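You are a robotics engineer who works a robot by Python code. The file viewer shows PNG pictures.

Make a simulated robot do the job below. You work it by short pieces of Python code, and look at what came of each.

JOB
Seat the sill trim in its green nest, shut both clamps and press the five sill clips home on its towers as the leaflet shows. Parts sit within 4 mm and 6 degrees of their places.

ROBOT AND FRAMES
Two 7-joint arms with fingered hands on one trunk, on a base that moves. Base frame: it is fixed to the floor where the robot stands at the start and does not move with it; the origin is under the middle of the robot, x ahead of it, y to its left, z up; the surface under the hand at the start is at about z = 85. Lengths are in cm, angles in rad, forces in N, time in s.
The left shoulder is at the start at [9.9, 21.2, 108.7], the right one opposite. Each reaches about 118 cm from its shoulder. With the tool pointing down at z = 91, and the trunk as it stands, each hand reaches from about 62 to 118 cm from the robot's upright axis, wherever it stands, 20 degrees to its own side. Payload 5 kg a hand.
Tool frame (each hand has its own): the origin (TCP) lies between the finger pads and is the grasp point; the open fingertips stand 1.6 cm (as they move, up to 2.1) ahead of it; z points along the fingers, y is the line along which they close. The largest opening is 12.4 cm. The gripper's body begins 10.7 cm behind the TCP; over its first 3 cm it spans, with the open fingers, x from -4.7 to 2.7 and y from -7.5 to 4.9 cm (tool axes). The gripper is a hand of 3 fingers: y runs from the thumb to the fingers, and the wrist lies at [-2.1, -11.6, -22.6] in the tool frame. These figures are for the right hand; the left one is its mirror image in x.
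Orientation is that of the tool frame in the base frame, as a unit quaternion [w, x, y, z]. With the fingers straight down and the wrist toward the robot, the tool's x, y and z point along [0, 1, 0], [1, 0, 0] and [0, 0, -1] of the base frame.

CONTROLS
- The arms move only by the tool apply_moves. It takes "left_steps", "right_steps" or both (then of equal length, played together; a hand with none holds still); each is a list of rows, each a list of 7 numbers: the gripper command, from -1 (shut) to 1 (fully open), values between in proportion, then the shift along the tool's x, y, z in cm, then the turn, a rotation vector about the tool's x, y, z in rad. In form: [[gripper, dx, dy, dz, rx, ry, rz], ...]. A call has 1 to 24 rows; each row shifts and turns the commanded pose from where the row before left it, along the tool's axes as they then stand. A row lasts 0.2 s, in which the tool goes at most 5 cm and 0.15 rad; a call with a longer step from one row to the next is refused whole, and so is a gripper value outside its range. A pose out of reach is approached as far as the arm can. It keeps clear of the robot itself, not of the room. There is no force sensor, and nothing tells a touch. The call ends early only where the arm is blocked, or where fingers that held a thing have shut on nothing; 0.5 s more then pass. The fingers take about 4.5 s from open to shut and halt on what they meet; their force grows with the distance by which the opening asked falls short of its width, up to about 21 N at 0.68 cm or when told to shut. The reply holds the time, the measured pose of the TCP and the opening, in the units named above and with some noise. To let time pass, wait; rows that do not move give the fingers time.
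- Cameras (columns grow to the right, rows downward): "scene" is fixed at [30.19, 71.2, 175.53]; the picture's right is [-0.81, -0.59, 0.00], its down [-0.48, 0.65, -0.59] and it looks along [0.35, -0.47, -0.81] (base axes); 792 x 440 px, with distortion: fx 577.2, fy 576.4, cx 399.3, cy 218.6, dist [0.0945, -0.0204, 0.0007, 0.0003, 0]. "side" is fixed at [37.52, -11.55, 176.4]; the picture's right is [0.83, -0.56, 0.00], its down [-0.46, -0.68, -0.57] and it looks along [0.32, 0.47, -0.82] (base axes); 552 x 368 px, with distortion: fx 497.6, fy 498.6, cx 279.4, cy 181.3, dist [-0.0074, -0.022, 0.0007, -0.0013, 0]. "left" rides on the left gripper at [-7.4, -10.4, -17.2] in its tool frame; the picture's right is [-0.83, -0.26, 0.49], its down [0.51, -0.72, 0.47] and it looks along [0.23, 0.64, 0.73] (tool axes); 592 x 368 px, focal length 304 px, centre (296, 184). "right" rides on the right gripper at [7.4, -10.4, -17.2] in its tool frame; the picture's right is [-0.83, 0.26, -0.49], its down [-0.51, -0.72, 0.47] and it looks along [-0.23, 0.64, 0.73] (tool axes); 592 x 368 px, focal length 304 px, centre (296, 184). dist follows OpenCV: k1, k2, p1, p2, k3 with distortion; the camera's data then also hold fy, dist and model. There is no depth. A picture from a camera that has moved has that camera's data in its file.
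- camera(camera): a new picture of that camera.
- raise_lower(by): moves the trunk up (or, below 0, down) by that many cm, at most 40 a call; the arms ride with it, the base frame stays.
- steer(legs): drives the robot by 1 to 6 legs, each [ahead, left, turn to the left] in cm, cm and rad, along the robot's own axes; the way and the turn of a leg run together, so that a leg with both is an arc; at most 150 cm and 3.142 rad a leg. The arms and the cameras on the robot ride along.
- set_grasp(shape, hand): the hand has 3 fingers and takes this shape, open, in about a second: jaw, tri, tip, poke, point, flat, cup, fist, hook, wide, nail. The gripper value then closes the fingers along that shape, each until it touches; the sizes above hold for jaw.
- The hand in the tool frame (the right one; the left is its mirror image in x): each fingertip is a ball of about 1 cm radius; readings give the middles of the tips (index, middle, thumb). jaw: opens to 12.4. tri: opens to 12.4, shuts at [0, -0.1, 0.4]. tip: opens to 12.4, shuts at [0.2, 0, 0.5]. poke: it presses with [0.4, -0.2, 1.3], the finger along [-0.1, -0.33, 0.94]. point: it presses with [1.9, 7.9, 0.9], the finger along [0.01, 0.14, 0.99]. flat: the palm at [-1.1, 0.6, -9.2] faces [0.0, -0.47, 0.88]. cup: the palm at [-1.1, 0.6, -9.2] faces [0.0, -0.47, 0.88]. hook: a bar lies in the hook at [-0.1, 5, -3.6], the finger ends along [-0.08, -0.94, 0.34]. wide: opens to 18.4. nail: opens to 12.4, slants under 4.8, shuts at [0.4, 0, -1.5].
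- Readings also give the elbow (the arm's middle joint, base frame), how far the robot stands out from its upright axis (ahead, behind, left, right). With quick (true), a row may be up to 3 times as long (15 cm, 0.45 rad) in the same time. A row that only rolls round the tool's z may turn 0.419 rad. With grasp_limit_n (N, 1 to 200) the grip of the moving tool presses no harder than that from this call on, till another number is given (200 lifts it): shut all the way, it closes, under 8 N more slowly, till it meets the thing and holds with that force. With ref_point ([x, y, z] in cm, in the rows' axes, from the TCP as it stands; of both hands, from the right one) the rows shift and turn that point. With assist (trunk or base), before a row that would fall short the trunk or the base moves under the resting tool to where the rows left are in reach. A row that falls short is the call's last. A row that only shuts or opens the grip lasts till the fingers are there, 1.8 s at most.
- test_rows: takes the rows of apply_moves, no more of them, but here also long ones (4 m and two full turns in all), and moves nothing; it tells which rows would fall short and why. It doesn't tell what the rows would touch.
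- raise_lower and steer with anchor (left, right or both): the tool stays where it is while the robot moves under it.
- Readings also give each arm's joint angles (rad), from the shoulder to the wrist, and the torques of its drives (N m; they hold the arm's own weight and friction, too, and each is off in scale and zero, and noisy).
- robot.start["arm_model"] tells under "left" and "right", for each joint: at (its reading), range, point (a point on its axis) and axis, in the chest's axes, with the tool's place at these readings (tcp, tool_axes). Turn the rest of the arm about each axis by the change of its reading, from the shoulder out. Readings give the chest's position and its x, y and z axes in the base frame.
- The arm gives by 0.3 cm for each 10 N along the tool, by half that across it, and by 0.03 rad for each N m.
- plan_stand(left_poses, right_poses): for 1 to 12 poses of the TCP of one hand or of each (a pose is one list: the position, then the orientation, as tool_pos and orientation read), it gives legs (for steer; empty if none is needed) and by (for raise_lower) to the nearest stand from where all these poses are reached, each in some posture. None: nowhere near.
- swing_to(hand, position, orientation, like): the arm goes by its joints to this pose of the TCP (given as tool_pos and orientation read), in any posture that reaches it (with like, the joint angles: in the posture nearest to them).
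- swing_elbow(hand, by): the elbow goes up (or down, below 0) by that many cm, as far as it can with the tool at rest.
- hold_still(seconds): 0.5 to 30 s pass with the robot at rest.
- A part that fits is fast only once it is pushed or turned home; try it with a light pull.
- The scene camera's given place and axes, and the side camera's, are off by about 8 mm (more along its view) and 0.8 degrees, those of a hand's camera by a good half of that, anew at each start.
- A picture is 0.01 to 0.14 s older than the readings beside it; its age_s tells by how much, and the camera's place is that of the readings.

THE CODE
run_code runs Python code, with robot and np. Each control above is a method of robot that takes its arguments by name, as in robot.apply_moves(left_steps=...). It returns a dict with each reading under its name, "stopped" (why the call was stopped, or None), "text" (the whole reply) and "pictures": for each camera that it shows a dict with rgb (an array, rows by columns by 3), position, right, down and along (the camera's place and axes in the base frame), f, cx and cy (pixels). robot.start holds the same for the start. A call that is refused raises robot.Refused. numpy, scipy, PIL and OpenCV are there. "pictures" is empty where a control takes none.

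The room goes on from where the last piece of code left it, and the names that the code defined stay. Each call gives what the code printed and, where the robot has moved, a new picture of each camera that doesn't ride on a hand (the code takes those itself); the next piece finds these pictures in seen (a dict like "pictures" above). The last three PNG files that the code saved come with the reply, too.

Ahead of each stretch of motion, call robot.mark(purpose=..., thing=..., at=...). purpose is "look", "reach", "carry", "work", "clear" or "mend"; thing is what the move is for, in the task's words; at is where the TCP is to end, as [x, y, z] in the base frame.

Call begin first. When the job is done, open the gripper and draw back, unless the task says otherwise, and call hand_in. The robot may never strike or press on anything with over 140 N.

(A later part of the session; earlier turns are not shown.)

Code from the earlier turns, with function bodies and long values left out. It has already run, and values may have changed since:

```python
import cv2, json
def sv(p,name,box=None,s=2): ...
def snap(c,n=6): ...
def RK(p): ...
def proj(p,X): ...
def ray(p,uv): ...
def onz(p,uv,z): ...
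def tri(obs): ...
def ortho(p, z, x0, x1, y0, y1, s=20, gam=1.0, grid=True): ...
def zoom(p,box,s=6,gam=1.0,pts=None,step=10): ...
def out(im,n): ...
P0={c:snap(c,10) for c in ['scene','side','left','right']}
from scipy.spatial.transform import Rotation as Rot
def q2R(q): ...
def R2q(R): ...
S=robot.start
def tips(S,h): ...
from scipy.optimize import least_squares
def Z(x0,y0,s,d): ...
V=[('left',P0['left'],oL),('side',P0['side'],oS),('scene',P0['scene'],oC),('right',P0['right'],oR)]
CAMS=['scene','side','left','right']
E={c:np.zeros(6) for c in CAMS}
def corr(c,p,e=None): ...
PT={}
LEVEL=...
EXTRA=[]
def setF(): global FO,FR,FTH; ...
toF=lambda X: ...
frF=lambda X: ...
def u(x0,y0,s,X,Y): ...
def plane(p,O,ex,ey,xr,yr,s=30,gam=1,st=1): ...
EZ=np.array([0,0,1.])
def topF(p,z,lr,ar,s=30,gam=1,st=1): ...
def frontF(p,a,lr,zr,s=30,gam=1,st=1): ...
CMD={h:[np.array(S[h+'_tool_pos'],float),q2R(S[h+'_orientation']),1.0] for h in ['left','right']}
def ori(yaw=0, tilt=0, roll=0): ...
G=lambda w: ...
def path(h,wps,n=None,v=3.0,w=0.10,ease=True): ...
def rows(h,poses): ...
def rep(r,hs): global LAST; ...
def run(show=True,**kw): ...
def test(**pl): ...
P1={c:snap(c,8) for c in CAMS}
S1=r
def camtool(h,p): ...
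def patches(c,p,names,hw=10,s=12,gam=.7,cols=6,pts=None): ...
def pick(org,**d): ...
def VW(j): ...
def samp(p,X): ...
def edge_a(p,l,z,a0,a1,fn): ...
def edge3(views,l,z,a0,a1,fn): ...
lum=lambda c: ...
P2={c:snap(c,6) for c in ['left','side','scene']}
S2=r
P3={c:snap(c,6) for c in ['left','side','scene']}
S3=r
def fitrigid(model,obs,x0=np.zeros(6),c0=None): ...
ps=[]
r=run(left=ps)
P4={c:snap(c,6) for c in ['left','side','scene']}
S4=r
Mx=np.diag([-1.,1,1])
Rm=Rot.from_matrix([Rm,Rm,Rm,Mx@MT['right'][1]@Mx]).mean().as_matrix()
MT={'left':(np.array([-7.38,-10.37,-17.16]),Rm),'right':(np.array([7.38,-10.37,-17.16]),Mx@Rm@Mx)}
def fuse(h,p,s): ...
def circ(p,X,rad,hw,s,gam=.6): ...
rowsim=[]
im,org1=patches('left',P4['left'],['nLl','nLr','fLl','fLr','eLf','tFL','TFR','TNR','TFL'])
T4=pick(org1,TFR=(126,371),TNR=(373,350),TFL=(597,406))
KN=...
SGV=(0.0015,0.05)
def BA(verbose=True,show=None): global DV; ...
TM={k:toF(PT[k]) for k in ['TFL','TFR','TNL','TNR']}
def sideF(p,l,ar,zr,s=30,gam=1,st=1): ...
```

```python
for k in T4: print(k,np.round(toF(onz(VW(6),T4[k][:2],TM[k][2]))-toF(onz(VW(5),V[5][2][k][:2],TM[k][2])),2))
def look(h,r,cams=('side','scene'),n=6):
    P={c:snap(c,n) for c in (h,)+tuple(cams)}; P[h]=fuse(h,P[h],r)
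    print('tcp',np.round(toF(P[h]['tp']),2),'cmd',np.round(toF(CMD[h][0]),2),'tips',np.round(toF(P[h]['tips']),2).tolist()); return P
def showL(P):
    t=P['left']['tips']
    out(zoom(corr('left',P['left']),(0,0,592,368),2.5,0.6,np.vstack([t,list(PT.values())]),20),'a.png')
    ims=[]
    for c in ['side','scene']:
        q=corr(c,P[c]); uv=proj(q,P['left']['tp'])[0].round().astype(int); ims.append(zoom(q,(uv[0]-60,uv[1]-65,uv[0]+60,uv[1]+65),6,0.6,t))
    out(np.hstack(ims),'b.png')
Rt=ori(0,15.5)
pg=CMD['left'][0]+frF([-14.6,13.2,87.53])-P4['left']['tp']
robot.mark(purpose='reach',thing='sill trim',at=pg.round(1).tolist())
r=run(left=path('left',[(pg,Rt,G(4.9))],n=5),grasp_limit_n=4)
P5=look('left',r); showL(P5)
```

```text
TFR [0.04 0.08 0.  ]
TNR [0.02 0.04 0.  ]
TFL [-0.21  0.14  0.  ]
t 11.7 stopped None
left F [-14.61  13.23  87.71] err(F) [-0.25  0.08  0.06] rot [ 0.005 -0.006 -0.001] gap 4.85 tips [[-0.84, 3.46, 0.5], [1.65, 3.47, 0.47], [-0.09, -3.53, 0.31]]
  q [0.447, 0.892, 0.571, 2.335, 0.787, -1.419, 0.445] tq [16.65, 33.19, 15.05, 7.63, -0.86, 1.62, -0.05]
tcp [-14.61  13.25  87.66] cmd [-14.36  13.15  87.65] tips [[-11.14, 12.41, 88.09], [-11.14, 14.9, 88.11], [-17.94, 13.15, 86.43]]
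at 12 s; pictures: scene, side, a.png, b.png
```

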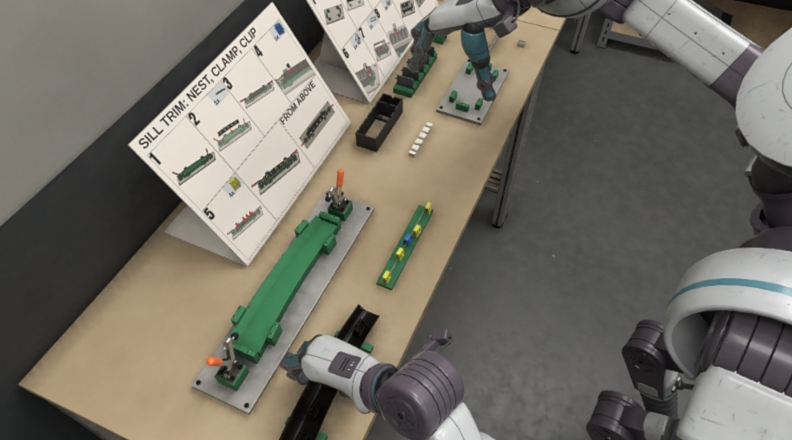

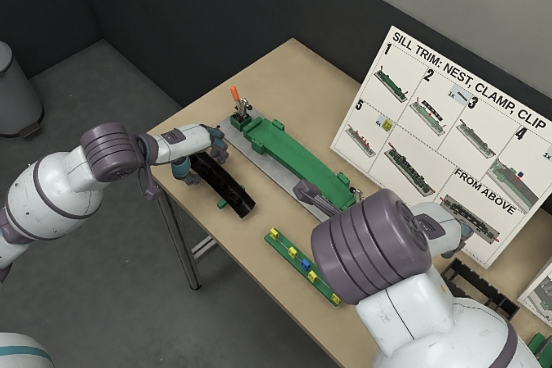

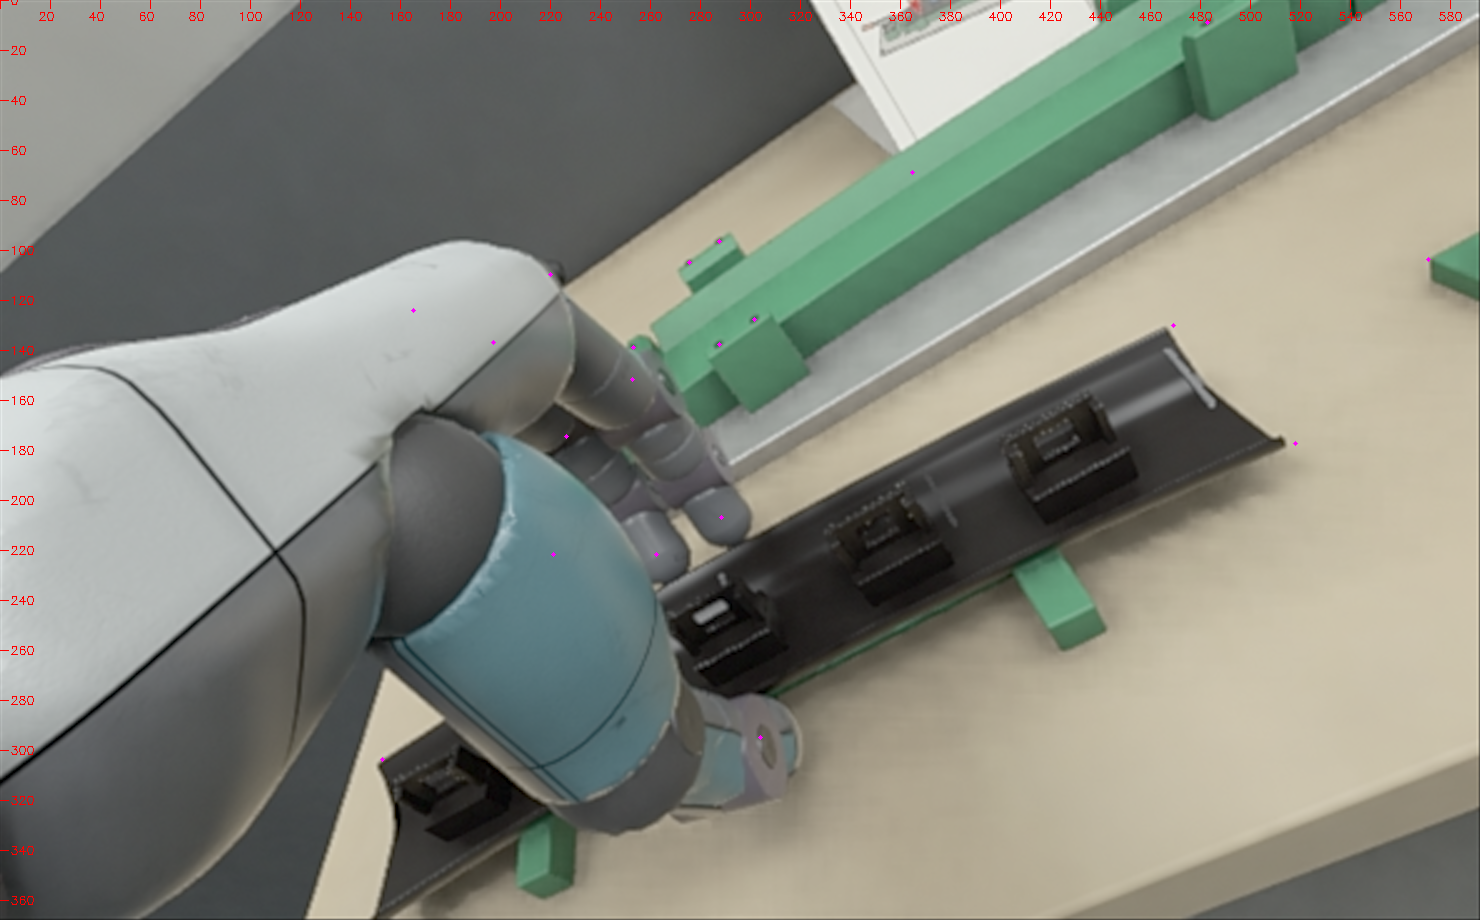

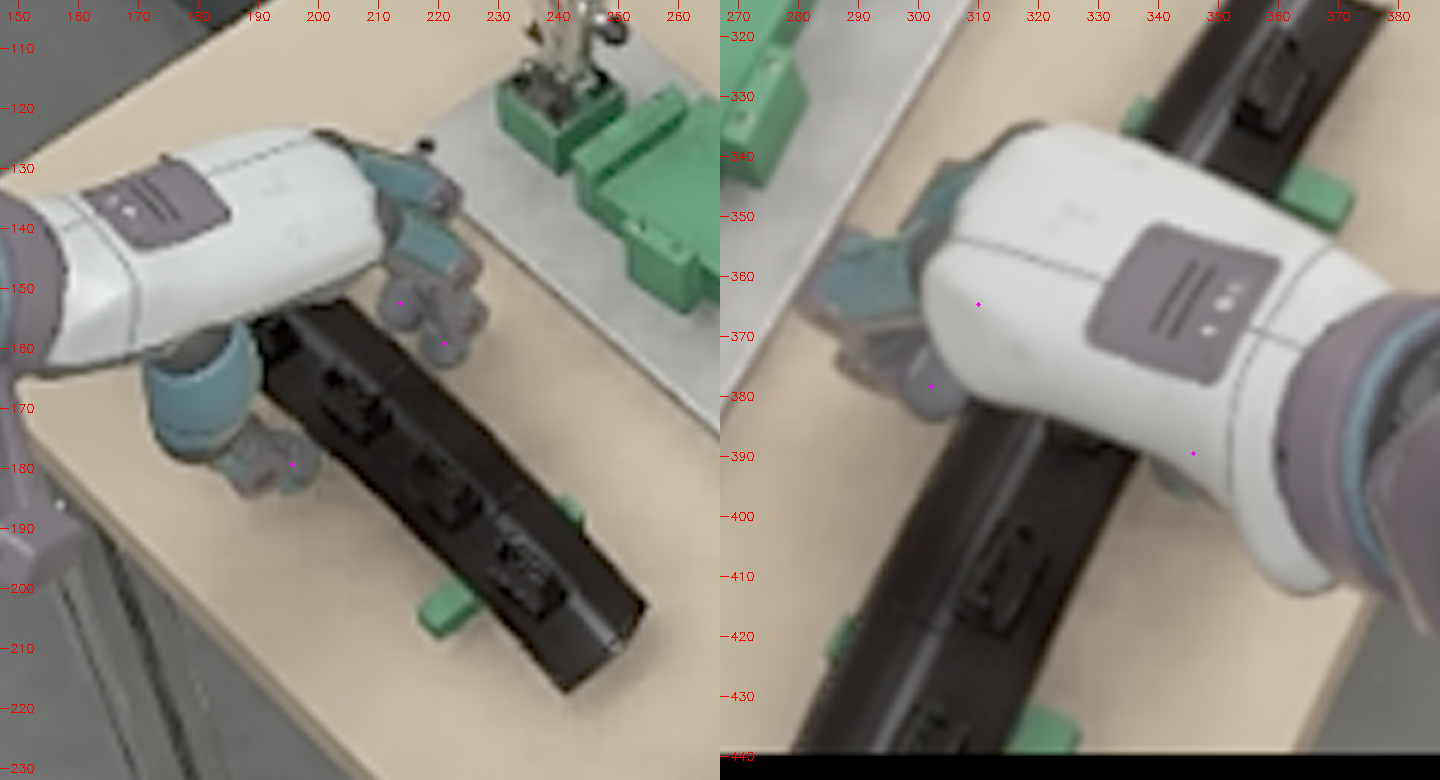

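```python
pg=CMD['left'][0]+np.array([0,0,-0.17])
r=run(left=[(pg,Rt,G(4.9)),(pg,Rt,G(4.9)),(pg,Rt,G(3.9)),(pg,Rt,G(3.9)),(pg,Rt,G(3.9))],grasp_limit_n=4)
P6=look('left',r); showL(P6)
```

```text
t 13.0 stopped None
left F [-14.59  13.22  87.55] err(F) [-0.23  0.07  0.07] rot [ 0.006 -0.007 -0.004] gap 4.33 tips [[-0.91, 3.2, 0.48], [1.59, 3.21, 0.5], [-0.04, -3.24, 0.47]]
  q [0.447, 0.892, 0.571, 2.335, 0.787, -1.419, 0.445] tq [15.47, 33.21, 13.91, 6.8, -0.51, 1.19, 0.19]
tcp [-14.59  13.21  87.58] cmd [-14.36  13.15  87.48] tips [[-11.37, 12.3, 87.96], [-11.36, 14.8, 87.93], [-17.59, 13.15, 86.28]]
at 13 s; pictures: scene, side, a.png, b.png
```

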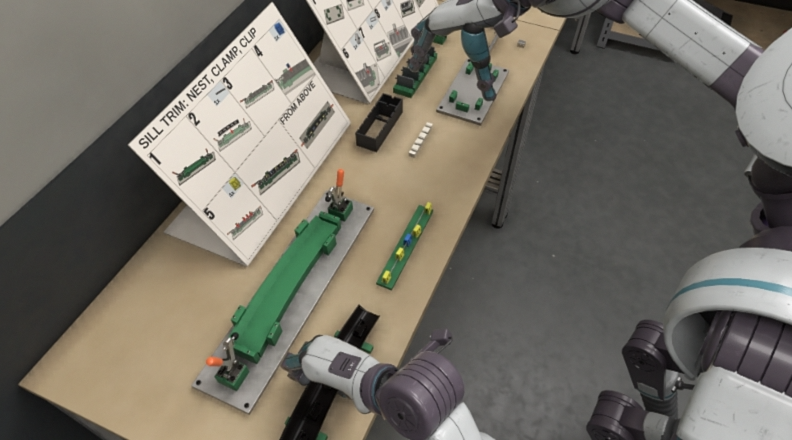

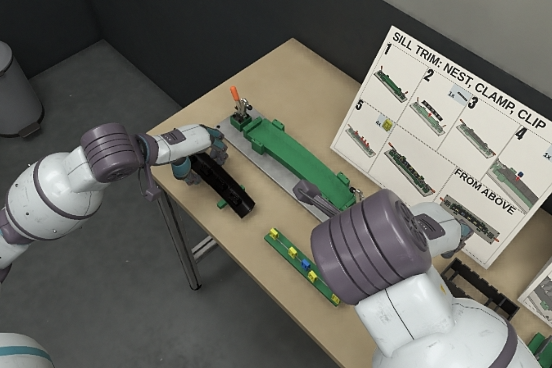

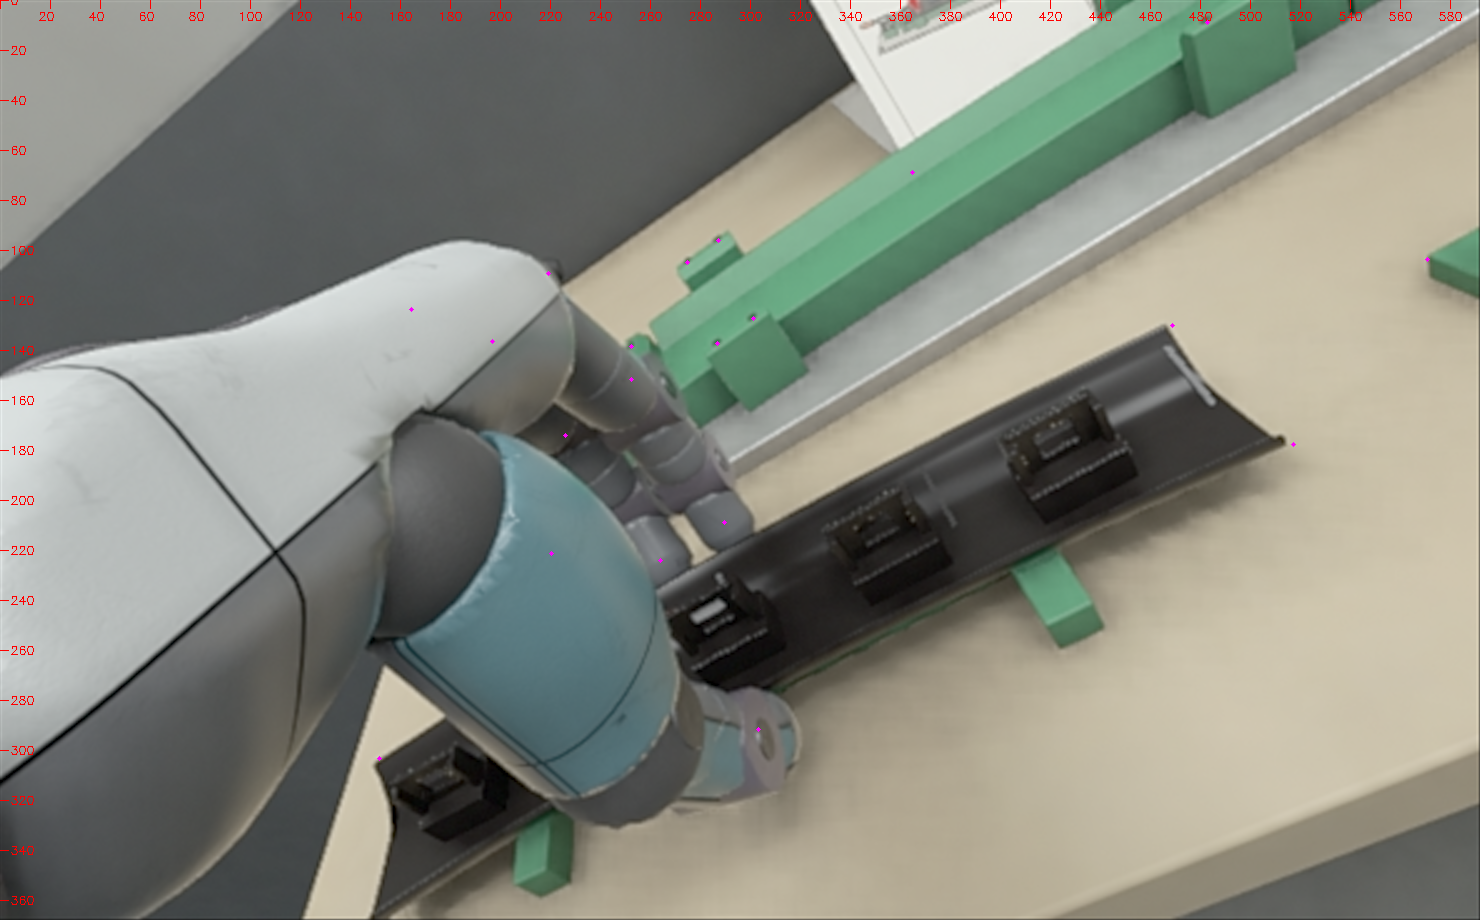

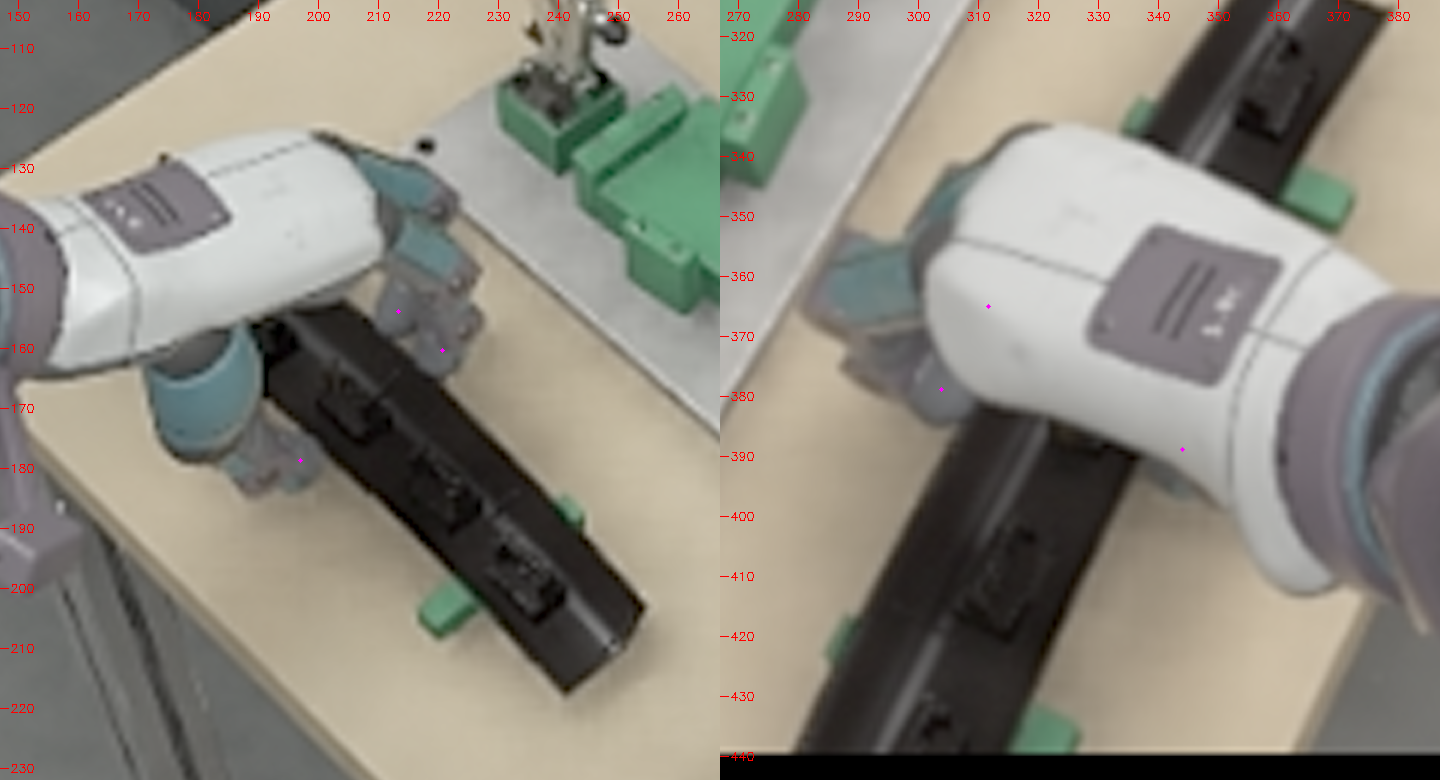

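```python
robot.mark(purpose='carry',thing='sill trim',at=frF([0.95,0.2,89.3]).round(1).tolist())
r=run(left=path('left',[(pg+np.array([0,0,1.6]),Rt,None)],n=4))
P7=look('left',r); showL(P7)
```

```text
t 14.1 stopped None
left F [-14.48  13.15  89.02] err(F) [-0.12  0.01 -0.06] rot [ 0.003 -0.005 -0.   ] gap 4.3 tips [[-0.95, 3.09, 0.48], [1.59, 3.21, 0.5], [0.02, -3.42, 0.37]]
  q [0.469, 0.916, 0.574, 2.337, 0.808, -1.442, 0.461] tq [17.0, 33.87, 16.84, 6.58, -0.99, 1.49, 0.16]
tcp [-14.55  13.13  89.04] cmd [-14.36  13.15  89.08] tips [[-11.44, 12.18, 89.4], [-11.32, 14.72, 89.4], [-17.75, 13.15, 87.79]]
at 14 s; pictures: scene, side, a.png, b.png
```

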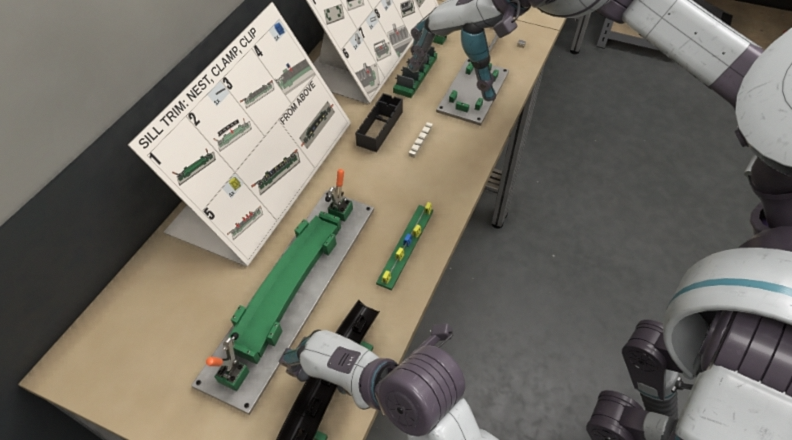

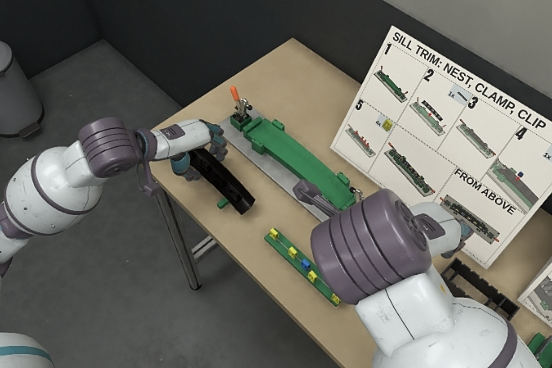

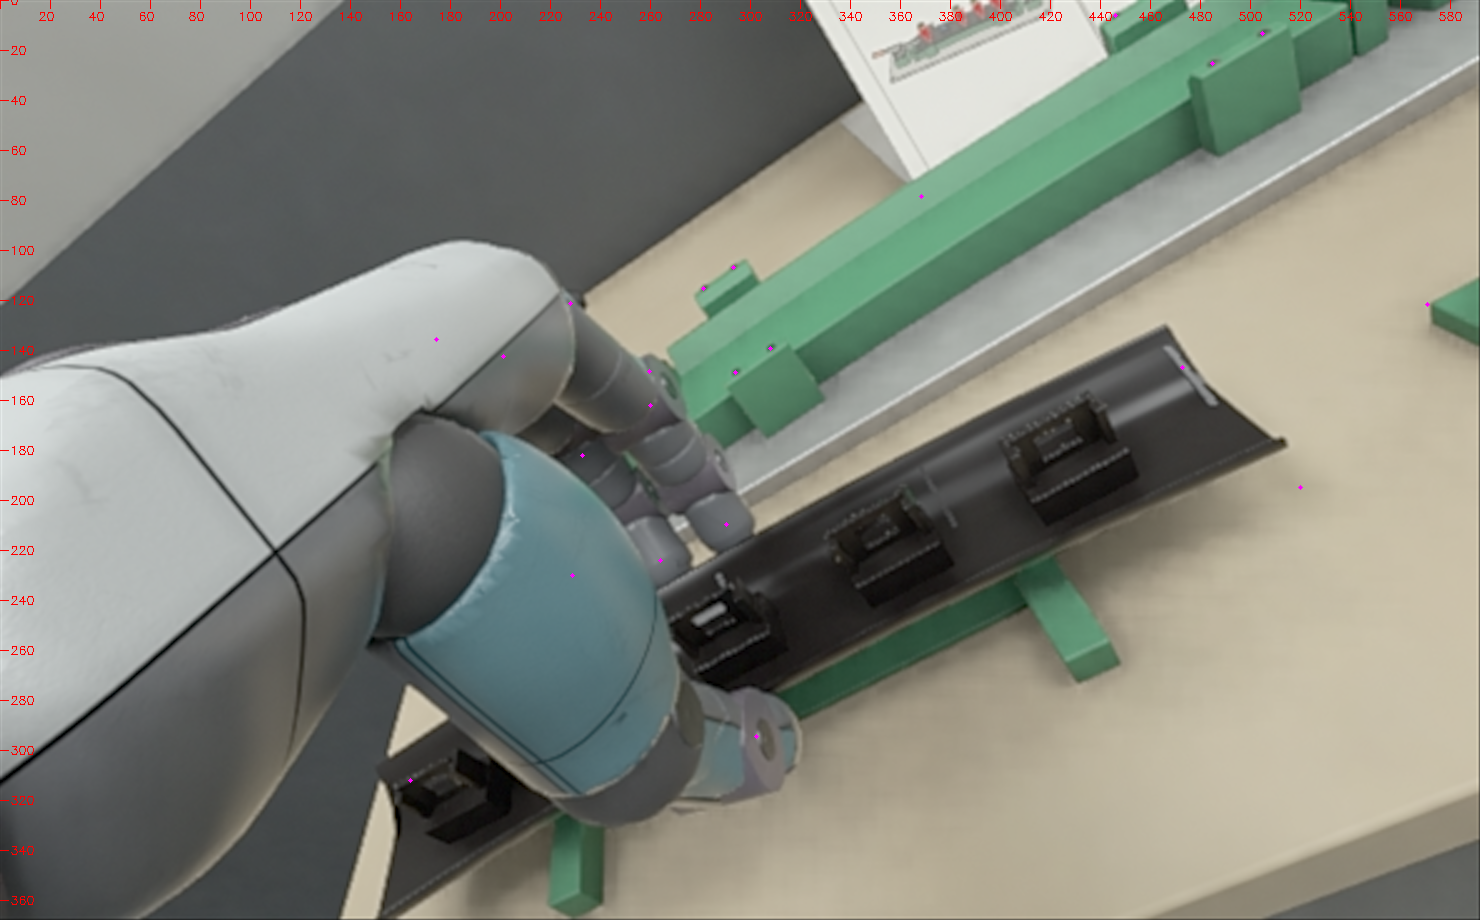

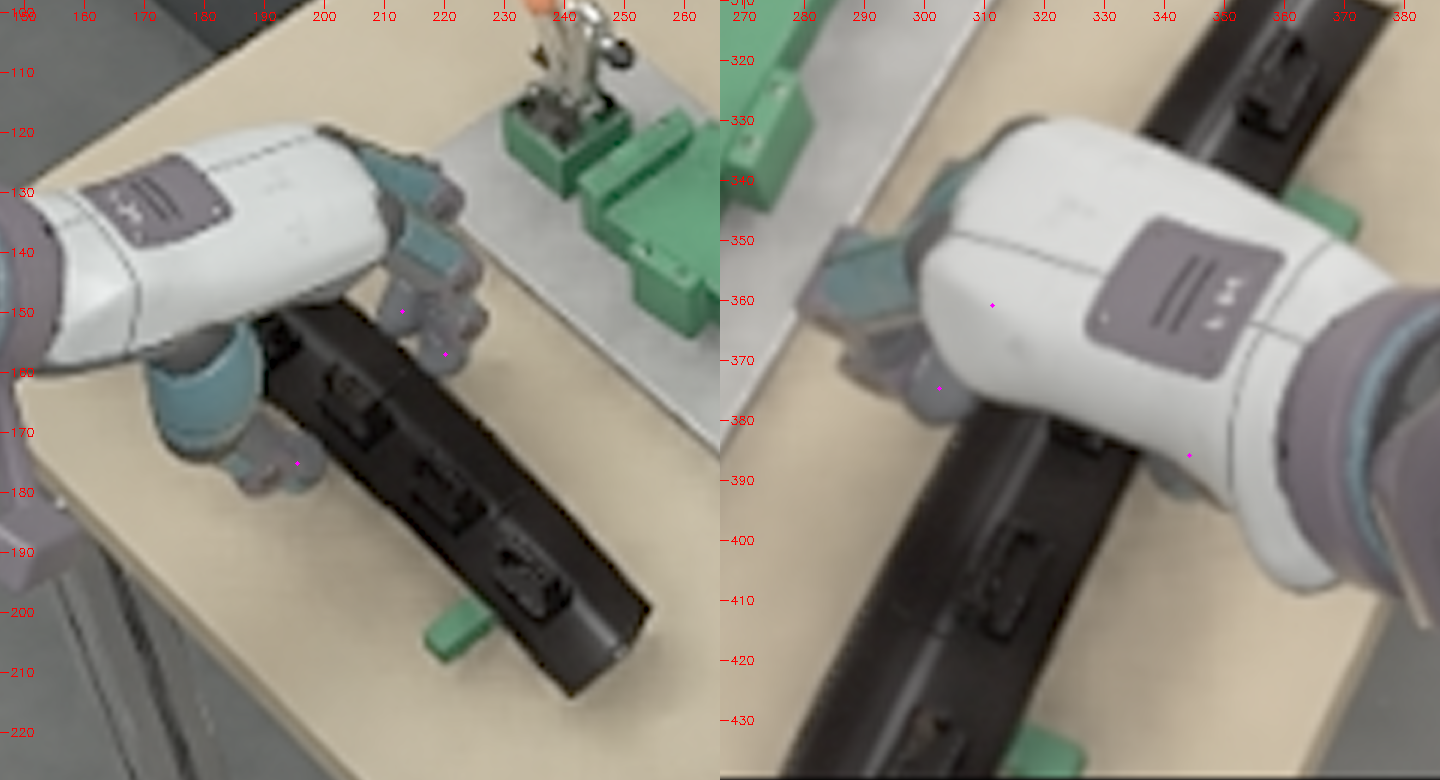

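```python
Rt=ori(-0.3,15.5)
r=run(left=path('left',[(frF([-12.5,11.0,91.8]),None,None),(frF([-5,1.6,92.2]),Rt,None),(frF([1.1,0.12,91.7]),Rt,None)],v=1.8))
P8=look('left',r); showL(P8)
```

```text
t 17.9 stopped None
left F [ 0.96  0.   91.6 ] err(F) [-0.14 -0.12 -0.1 ] rot [0.003 0.002 0.001] gap 4.33 tips [[-0.95, 3.09, 0.48], [1.59, 3.21, 0.5], [0.02, -3.42, 0.37]]
  q [1.187, 0.932, -0.211, 2.079, 0.618, -1.484, 0.651] tq [36.24, 26.01, 18.88, 9.57, -1.49, 1.57, 0.08]
tcp [1.010e+00 5.000e-02 9.161e+01] cmd [ 1.1   0.12 91.7 ] tips [[4.11, -0.91, 91.97], [4.24, 1.63, 91.99], [-2.19, 0.09, 90.35]]
at 18 s; pictures: scene, side, a.png, b.png
```

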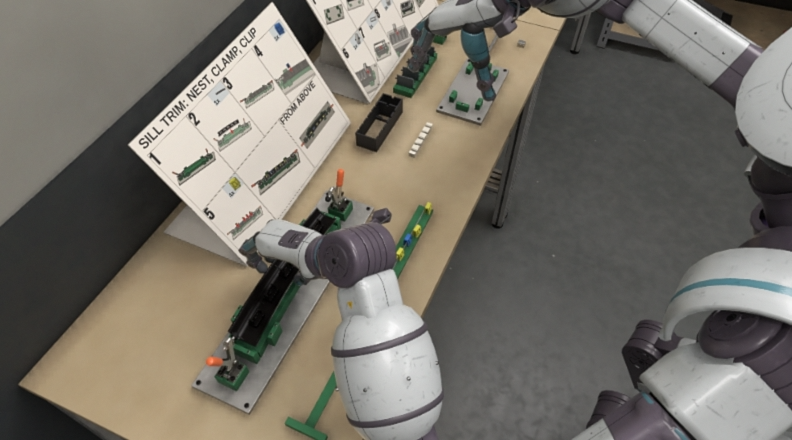

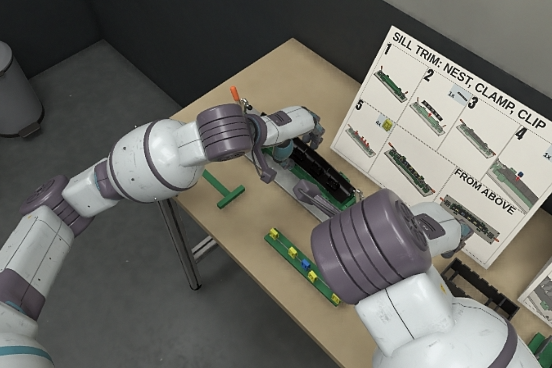

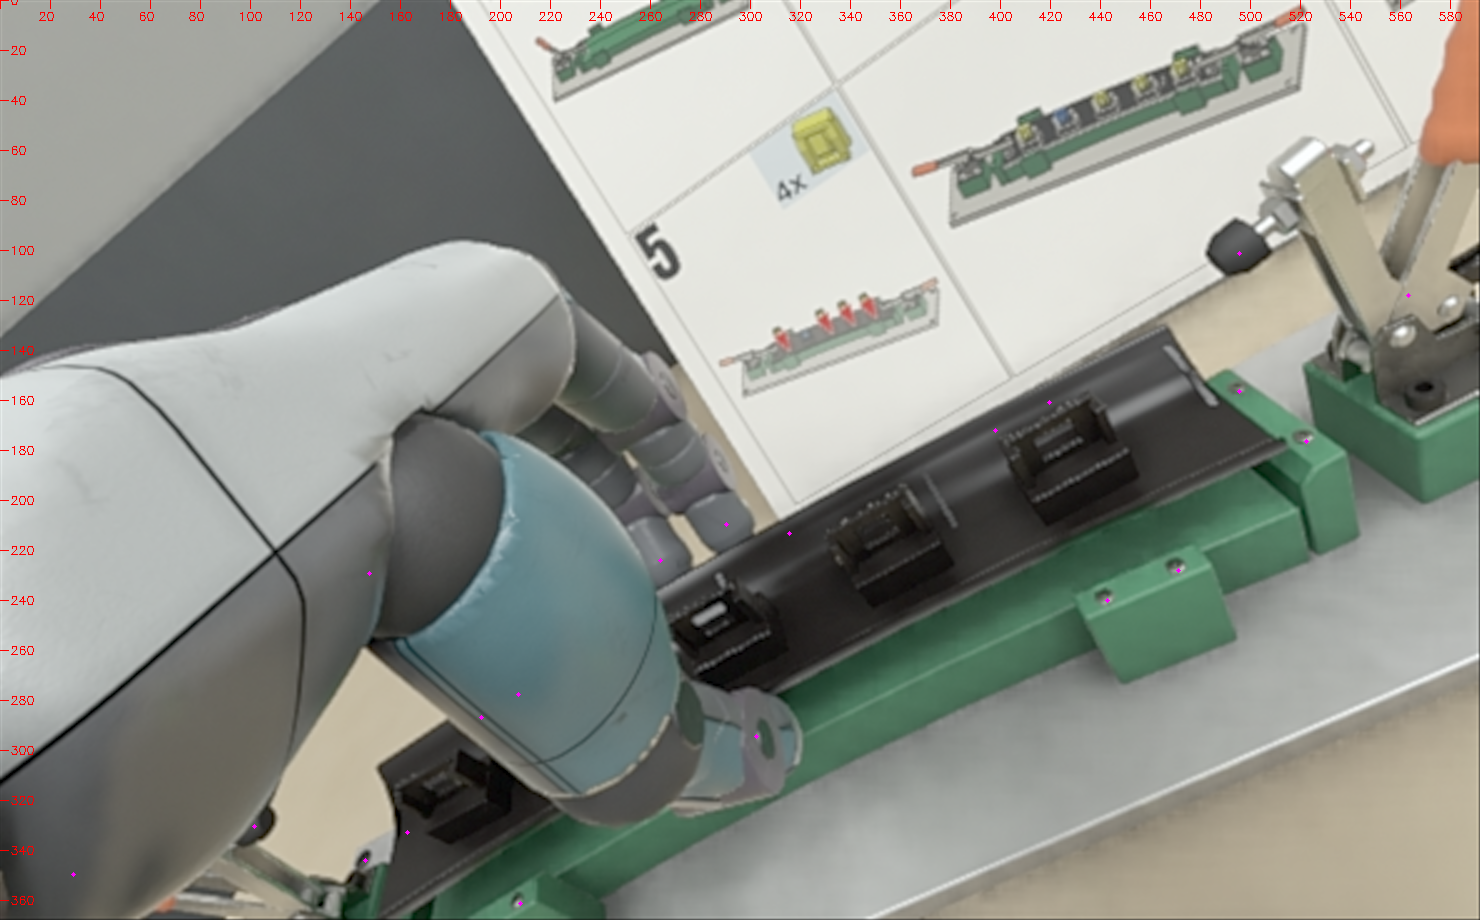

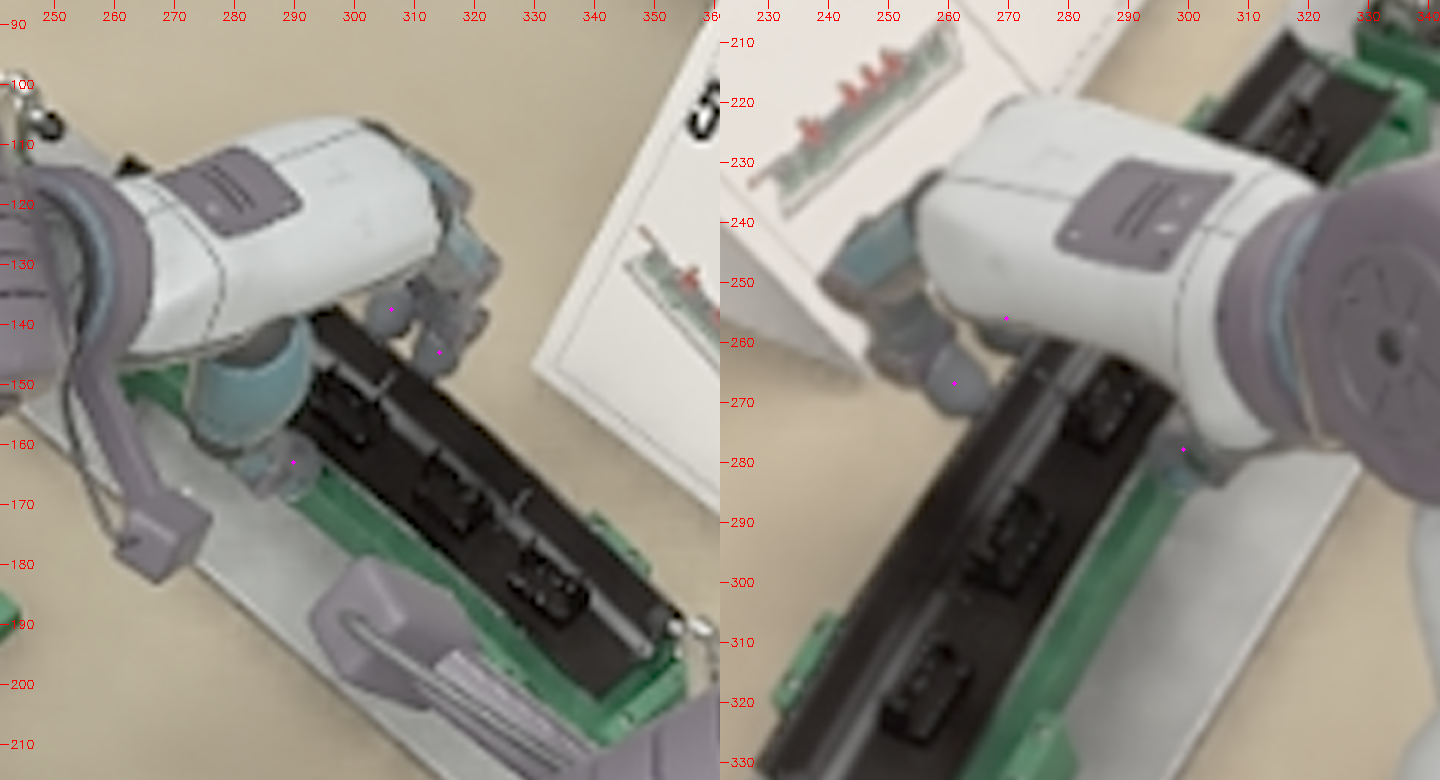

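```python
P8['right']=dict(P0['right']); P8['right'].update({k:v for k,v in snap('right').items() if k in('rgb','f32')})
pred={k:frF(TM[k]+[15.53,-12.95,4.04]) for k in TM}
pp=dict(PT); pp.update(pred)
im1,o1=patches('left',P8['left'],['nRl','nRr','eRf','eRn','nLr','bFL','pR','pL','TFR','TNR','TFL'],pts=pp); out(im1,'a.png')
im2,o2=patches('scene',P8['scene'],list(TM),pts=pp,gam=.5,cols=4)
im3,o3=patches('right',P8['right'],['TFR','TNR'],pts=pp,gam=.5,cols=4)
im4,o4=patches('side',P8['side'],['TFL','TFR','TNR'],pts=pp,gam=.5,cols=4)
out(np.vstack([im2,im3,im4]),'b.png')
out(zoom(P8['left'],(290,0,530,170),6,1),'c.png')
```

```text
at 18 s; pictures: a.png, b.png, c.png
```

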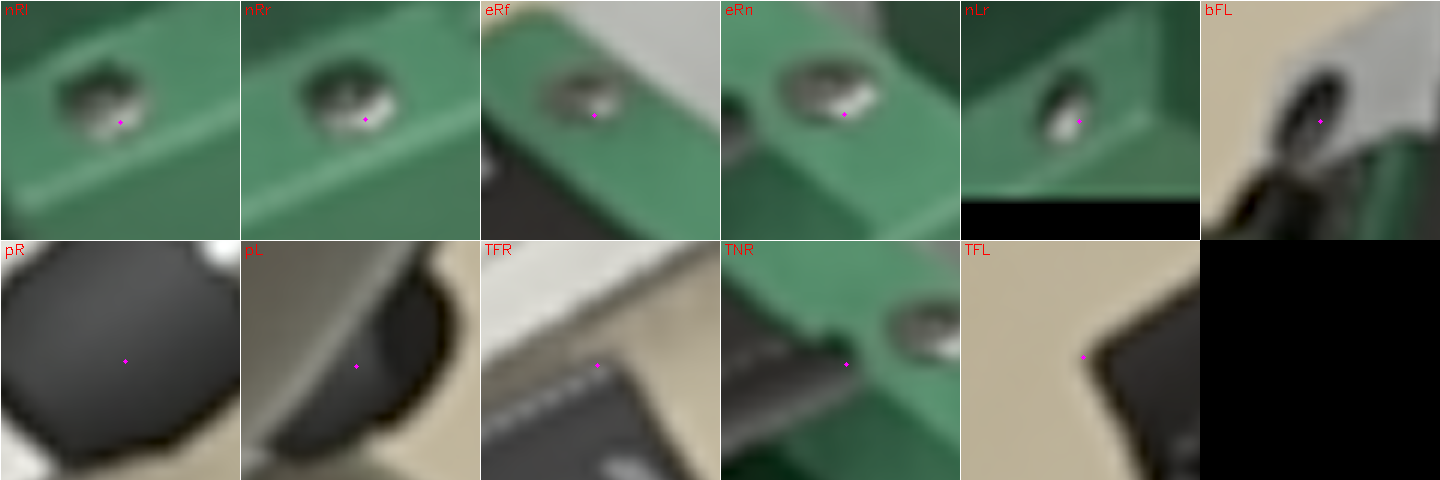

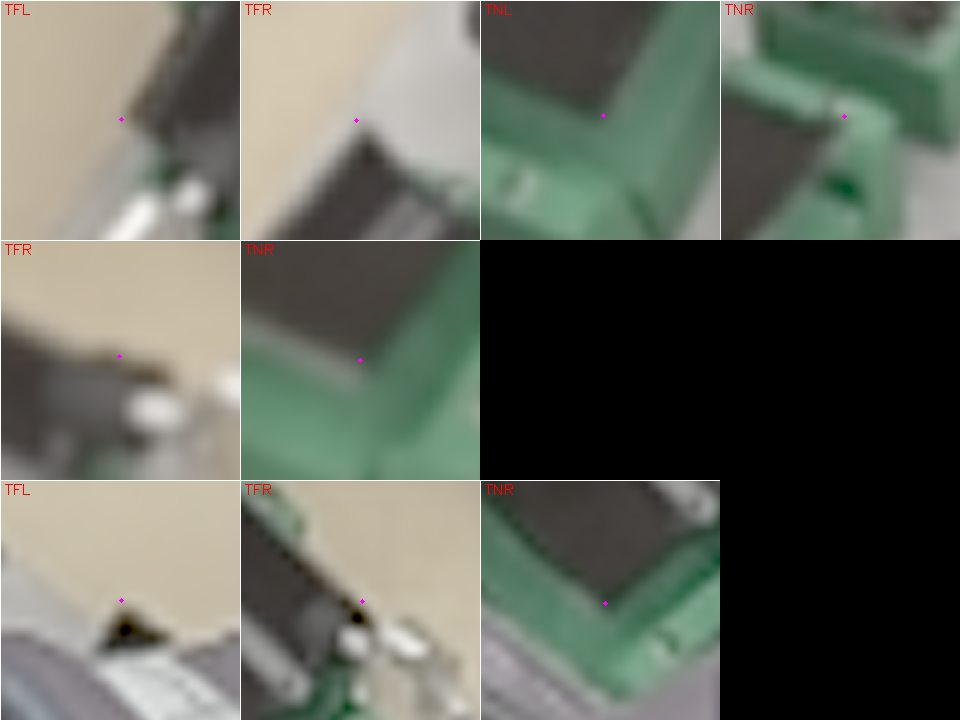

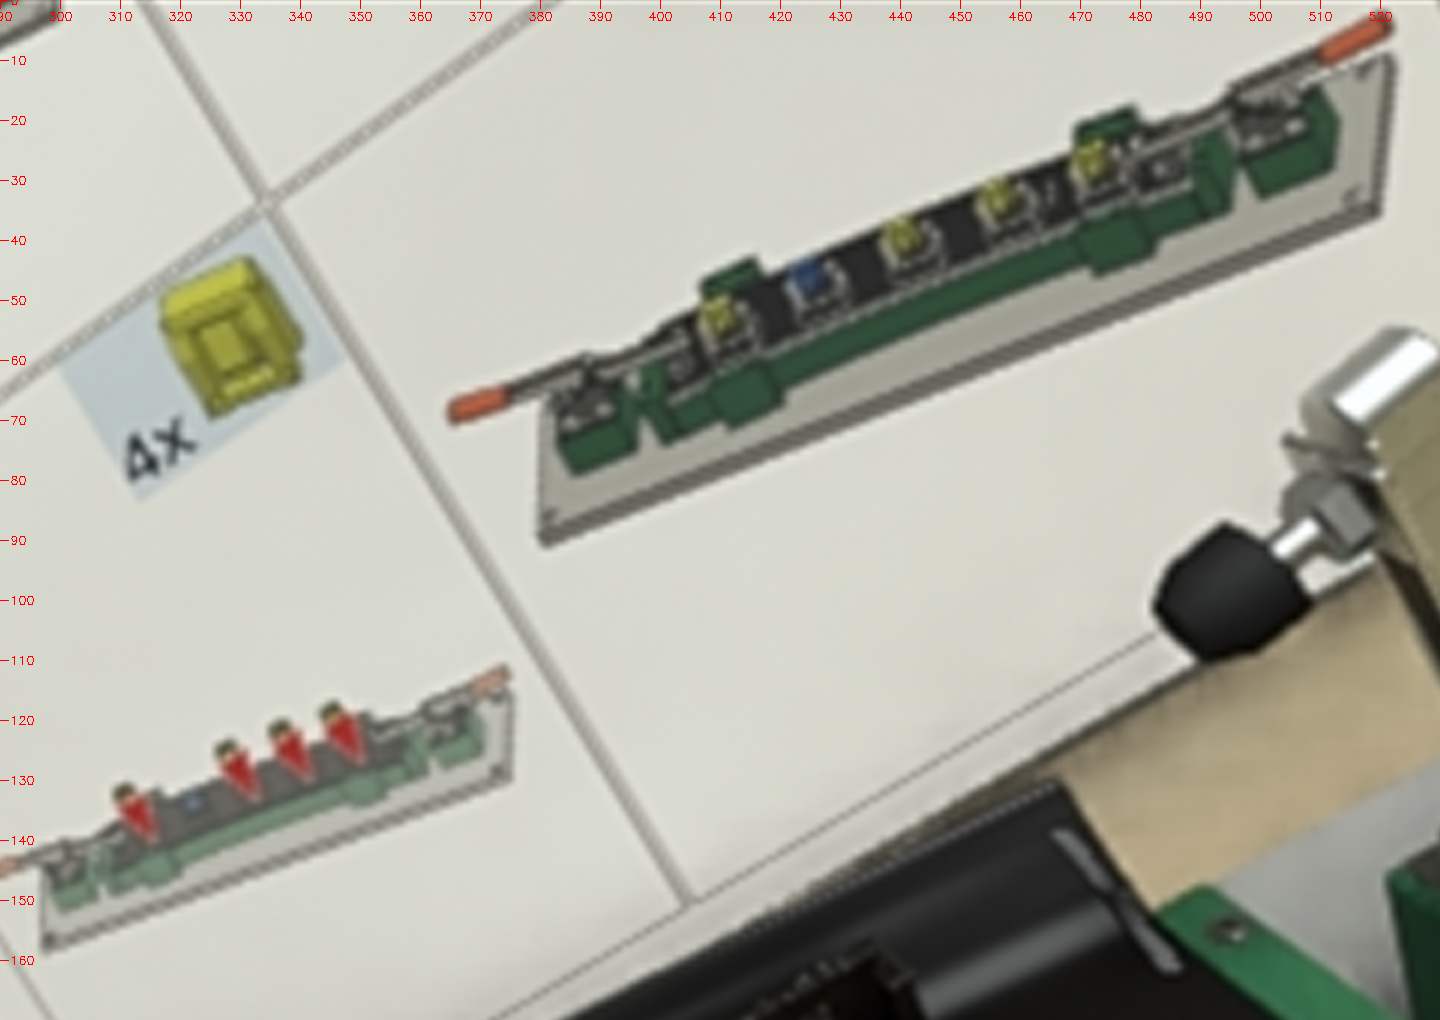

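```python
V.append(('left',P8['left'],pick(o1,nRl=(102,102,.5),nRr=(348,100,.5),eRf=(584,96,.5),eRn=(828,92,.5),nLr=(1064,109,.5),bFL=(1311,117,1),pR=(119,342,1.2))))
BA(show=['nRl','nRr','eRf','eRn','eLf','eLn','nLr','nLl','fLl','fLr','fRl','fRr','tFL','TFL','TFR','TNL','TNR'])
TM={k:toF(PT[k]) for k in ['TFL','TFR','TNL','TNR']}
ob=[]
for p,o in [(VW(7),pick(o1,TFR=(613,352),TNR=(860,350),TFL=(1084,360))),(corr('scene',P8['scene']),pick(o2,TFL=(123,120),TFR=(364,127),TNL=(603,125),TNR=(846,120))),(corr('right',P8['right']),pick(o3,TNR=(364,382))),(corr('side',P8['side']),pick(o4,TFL=(123,604),TNR=(606,616)))]:
    ob+=[(p,k,o[k][:2]) for k in o]
x,T=fitrigid(TM,ob,np.array([0,0,0,15.5,-13,4]))
for k in TM: print(k,np.round(T(TM[k]),2))
print('ends',(T(TM['TFL'])+T(TM['TNL']))/2,(T(TM['TFR'])+T(TM['TNR']))/2)
print(toF(P8['left']['tp']),toF(CMD['left'][0]))
out(np.vstack([topF(VW(j),88,(5,-17),(1,-4),60,.8) for j in (0,4,7)]),'a.png')
```

```text
0 left rms 0.23 dv [-0.0019  0.0001 -0.0006] [-0.01  0.04 -0.  ] []
1 side rms 0.29 dv [ 0. -0. -0.] [-0. -0.  0.] [('fRr', [-0.3, -1.2])]
2 scene rms 0.19 dv [-0. -0.  0.] [-0.  0. -0.] []
3 right rms 0.19 dv [-0.0001  0.0003 -0.0004] [0.01 0.   0.  ] []
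4 left rms 0.13 dv [0.0009 0.0013 0.0002] [ 0.03 -0.02 -0.  ] []
5 left rms 0.24 dv [ 0.0011 -0.0007 -0.    ] [-0.02 -0.04 -0.01] []
6 left rms 0.12 dv [ 0.     -0.0006 -0.0001] [-0.01 -0.    0.01] []
7 left rms 0.17 dv [-0.0005  0.0005  0.0002] [0.03 0.03 0.  ] []
kn side [ 0.3 -0.4]; kn side [-0.3 -1. ]; kn scene [-0.5 -0.6]; kn scene [-0.4 -0. ]; kn left [0.9 0.5]; kn left [ 0.4 -0. ]; kn right [-1.  -1.3]; kn right [0.9 0.1]; kn left [-0.3  1.1]; kn left [ 0.1 -0.7]; kn side [-0.6 -0.1]; kn side [ 0.1 -0.3]; kn side [-0.1 -0.5]; kn scene [-0.2 -0.1]; kn left [-0.3  0.2]; kn left [ 0.4 -0.4]; kn side [0.2 0.6]; kn side [0.1 0.7]; kn side [ 0.3 -0.4]; kn scene [ 0.1 -0.1]; kn left [-0.5 -2. ]; kn left [-0.3  0.7]; kn side [ 0.7 -0.4]; kn side [-0.1  0.7]; kn side [-0.4  0.1]; kn scene [0.4 0.1]; 
F [75.88493862 40.07939533  0.        ] 10.546513918112863
scene [0.58 0.57 1.09] [ 0.16 -0.41 -2.87] sd [0.2  0.21 0.15] [0.37 0.38 0.2 ]
side [-0.67 -0.15 -0.39] [-0.44 -0.42  0.63] sd [0.22 0.22 0.15] [0.42 0.42 0.27]
left [ 0.03  0.22 -0.23] [ 0.16 -0.11 -0.73] sd [0.15 0.12 0.11] [0.07 0.08 0.1 ]
right [ 0.02  0.32 -0.61] [ 0.3  -0.18  0.18] sd [0.24 0.26 0.19] [0.18 0.16 0.19]
nRl [-2.43 -9.11 89.26] [0.09 0.06 0.09]
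nRr [ -2.55 -10.79  89.26] [0.09 0.06 0.09]
eRf [  1.38 -14.89  89.29] [0.1  0.07 0.09]
eRn [ -0.99 -14.9   89.28] [0.1  0.07 0.09]
eLf [ 1.75 14.83 89.27] [0.1  0.07 0.1 ]
eLn [-1.26 14.9  89.29] [0.08 0.06 0.1 ]
nLr [-2.76  9.04 89.27] [0.07 0.05 0.08]
nLl [-2.89 10.74 89.26] [0.08 0.06 0.09]
fLl [ 3.99 10.88 90.25] [0.08 0.06 0.09]
fLr [ 4.09  9.2  90.26] [0.08 0.06 0.09]
fRl [ 3.72 -9.28 90.25] [0.1  0.07 0.09]
fRr [  3.64 -10.95  90.22] [0.1  0.07 0.09]
tFL [-13.48  -7.    85.69] [0.12 0.08 0.13]
TFL [-12.8   26.93  87.69] [0.09 0.12 0.13]
TFR [-13.28  -0.99  87.72] [0.09 0.06 0.12]
TNL [-17.83  26.89  86.56] [0.1  0.15 0.35]
TNR [-17.32  -1.04  86.49] [0.09 0.07 0.14]
rot [ -0.3 -16.4   1.1] t [ 15.51 -13.5    2.86] res [  7.    1.8   5.6   8.2   7.5   5.2   5.4   0.2   1.   -0.7   4.6   1.
  -0.3   1.7   7.1 -16.2  -0.3 -36.    2.9 -36.6]
TFL [ 2.18 13.48 91.13]
TFR [  2.24 -14.44  91.23]
TNL [-2.33 13.34 88.63]
TNR [ -1.28 -14.58  88.92]
ends [-7.43225700e-02  1.34079481e+01  8.98810288e+01] [  0.48018173 -14.51328813  90.07659189]
[9.94468264e-01 5.61812629e-02 9.16147868e+01] [ 1.08749994  0.12173504 91.7       ]
at 18 s; pictures: a.png
```

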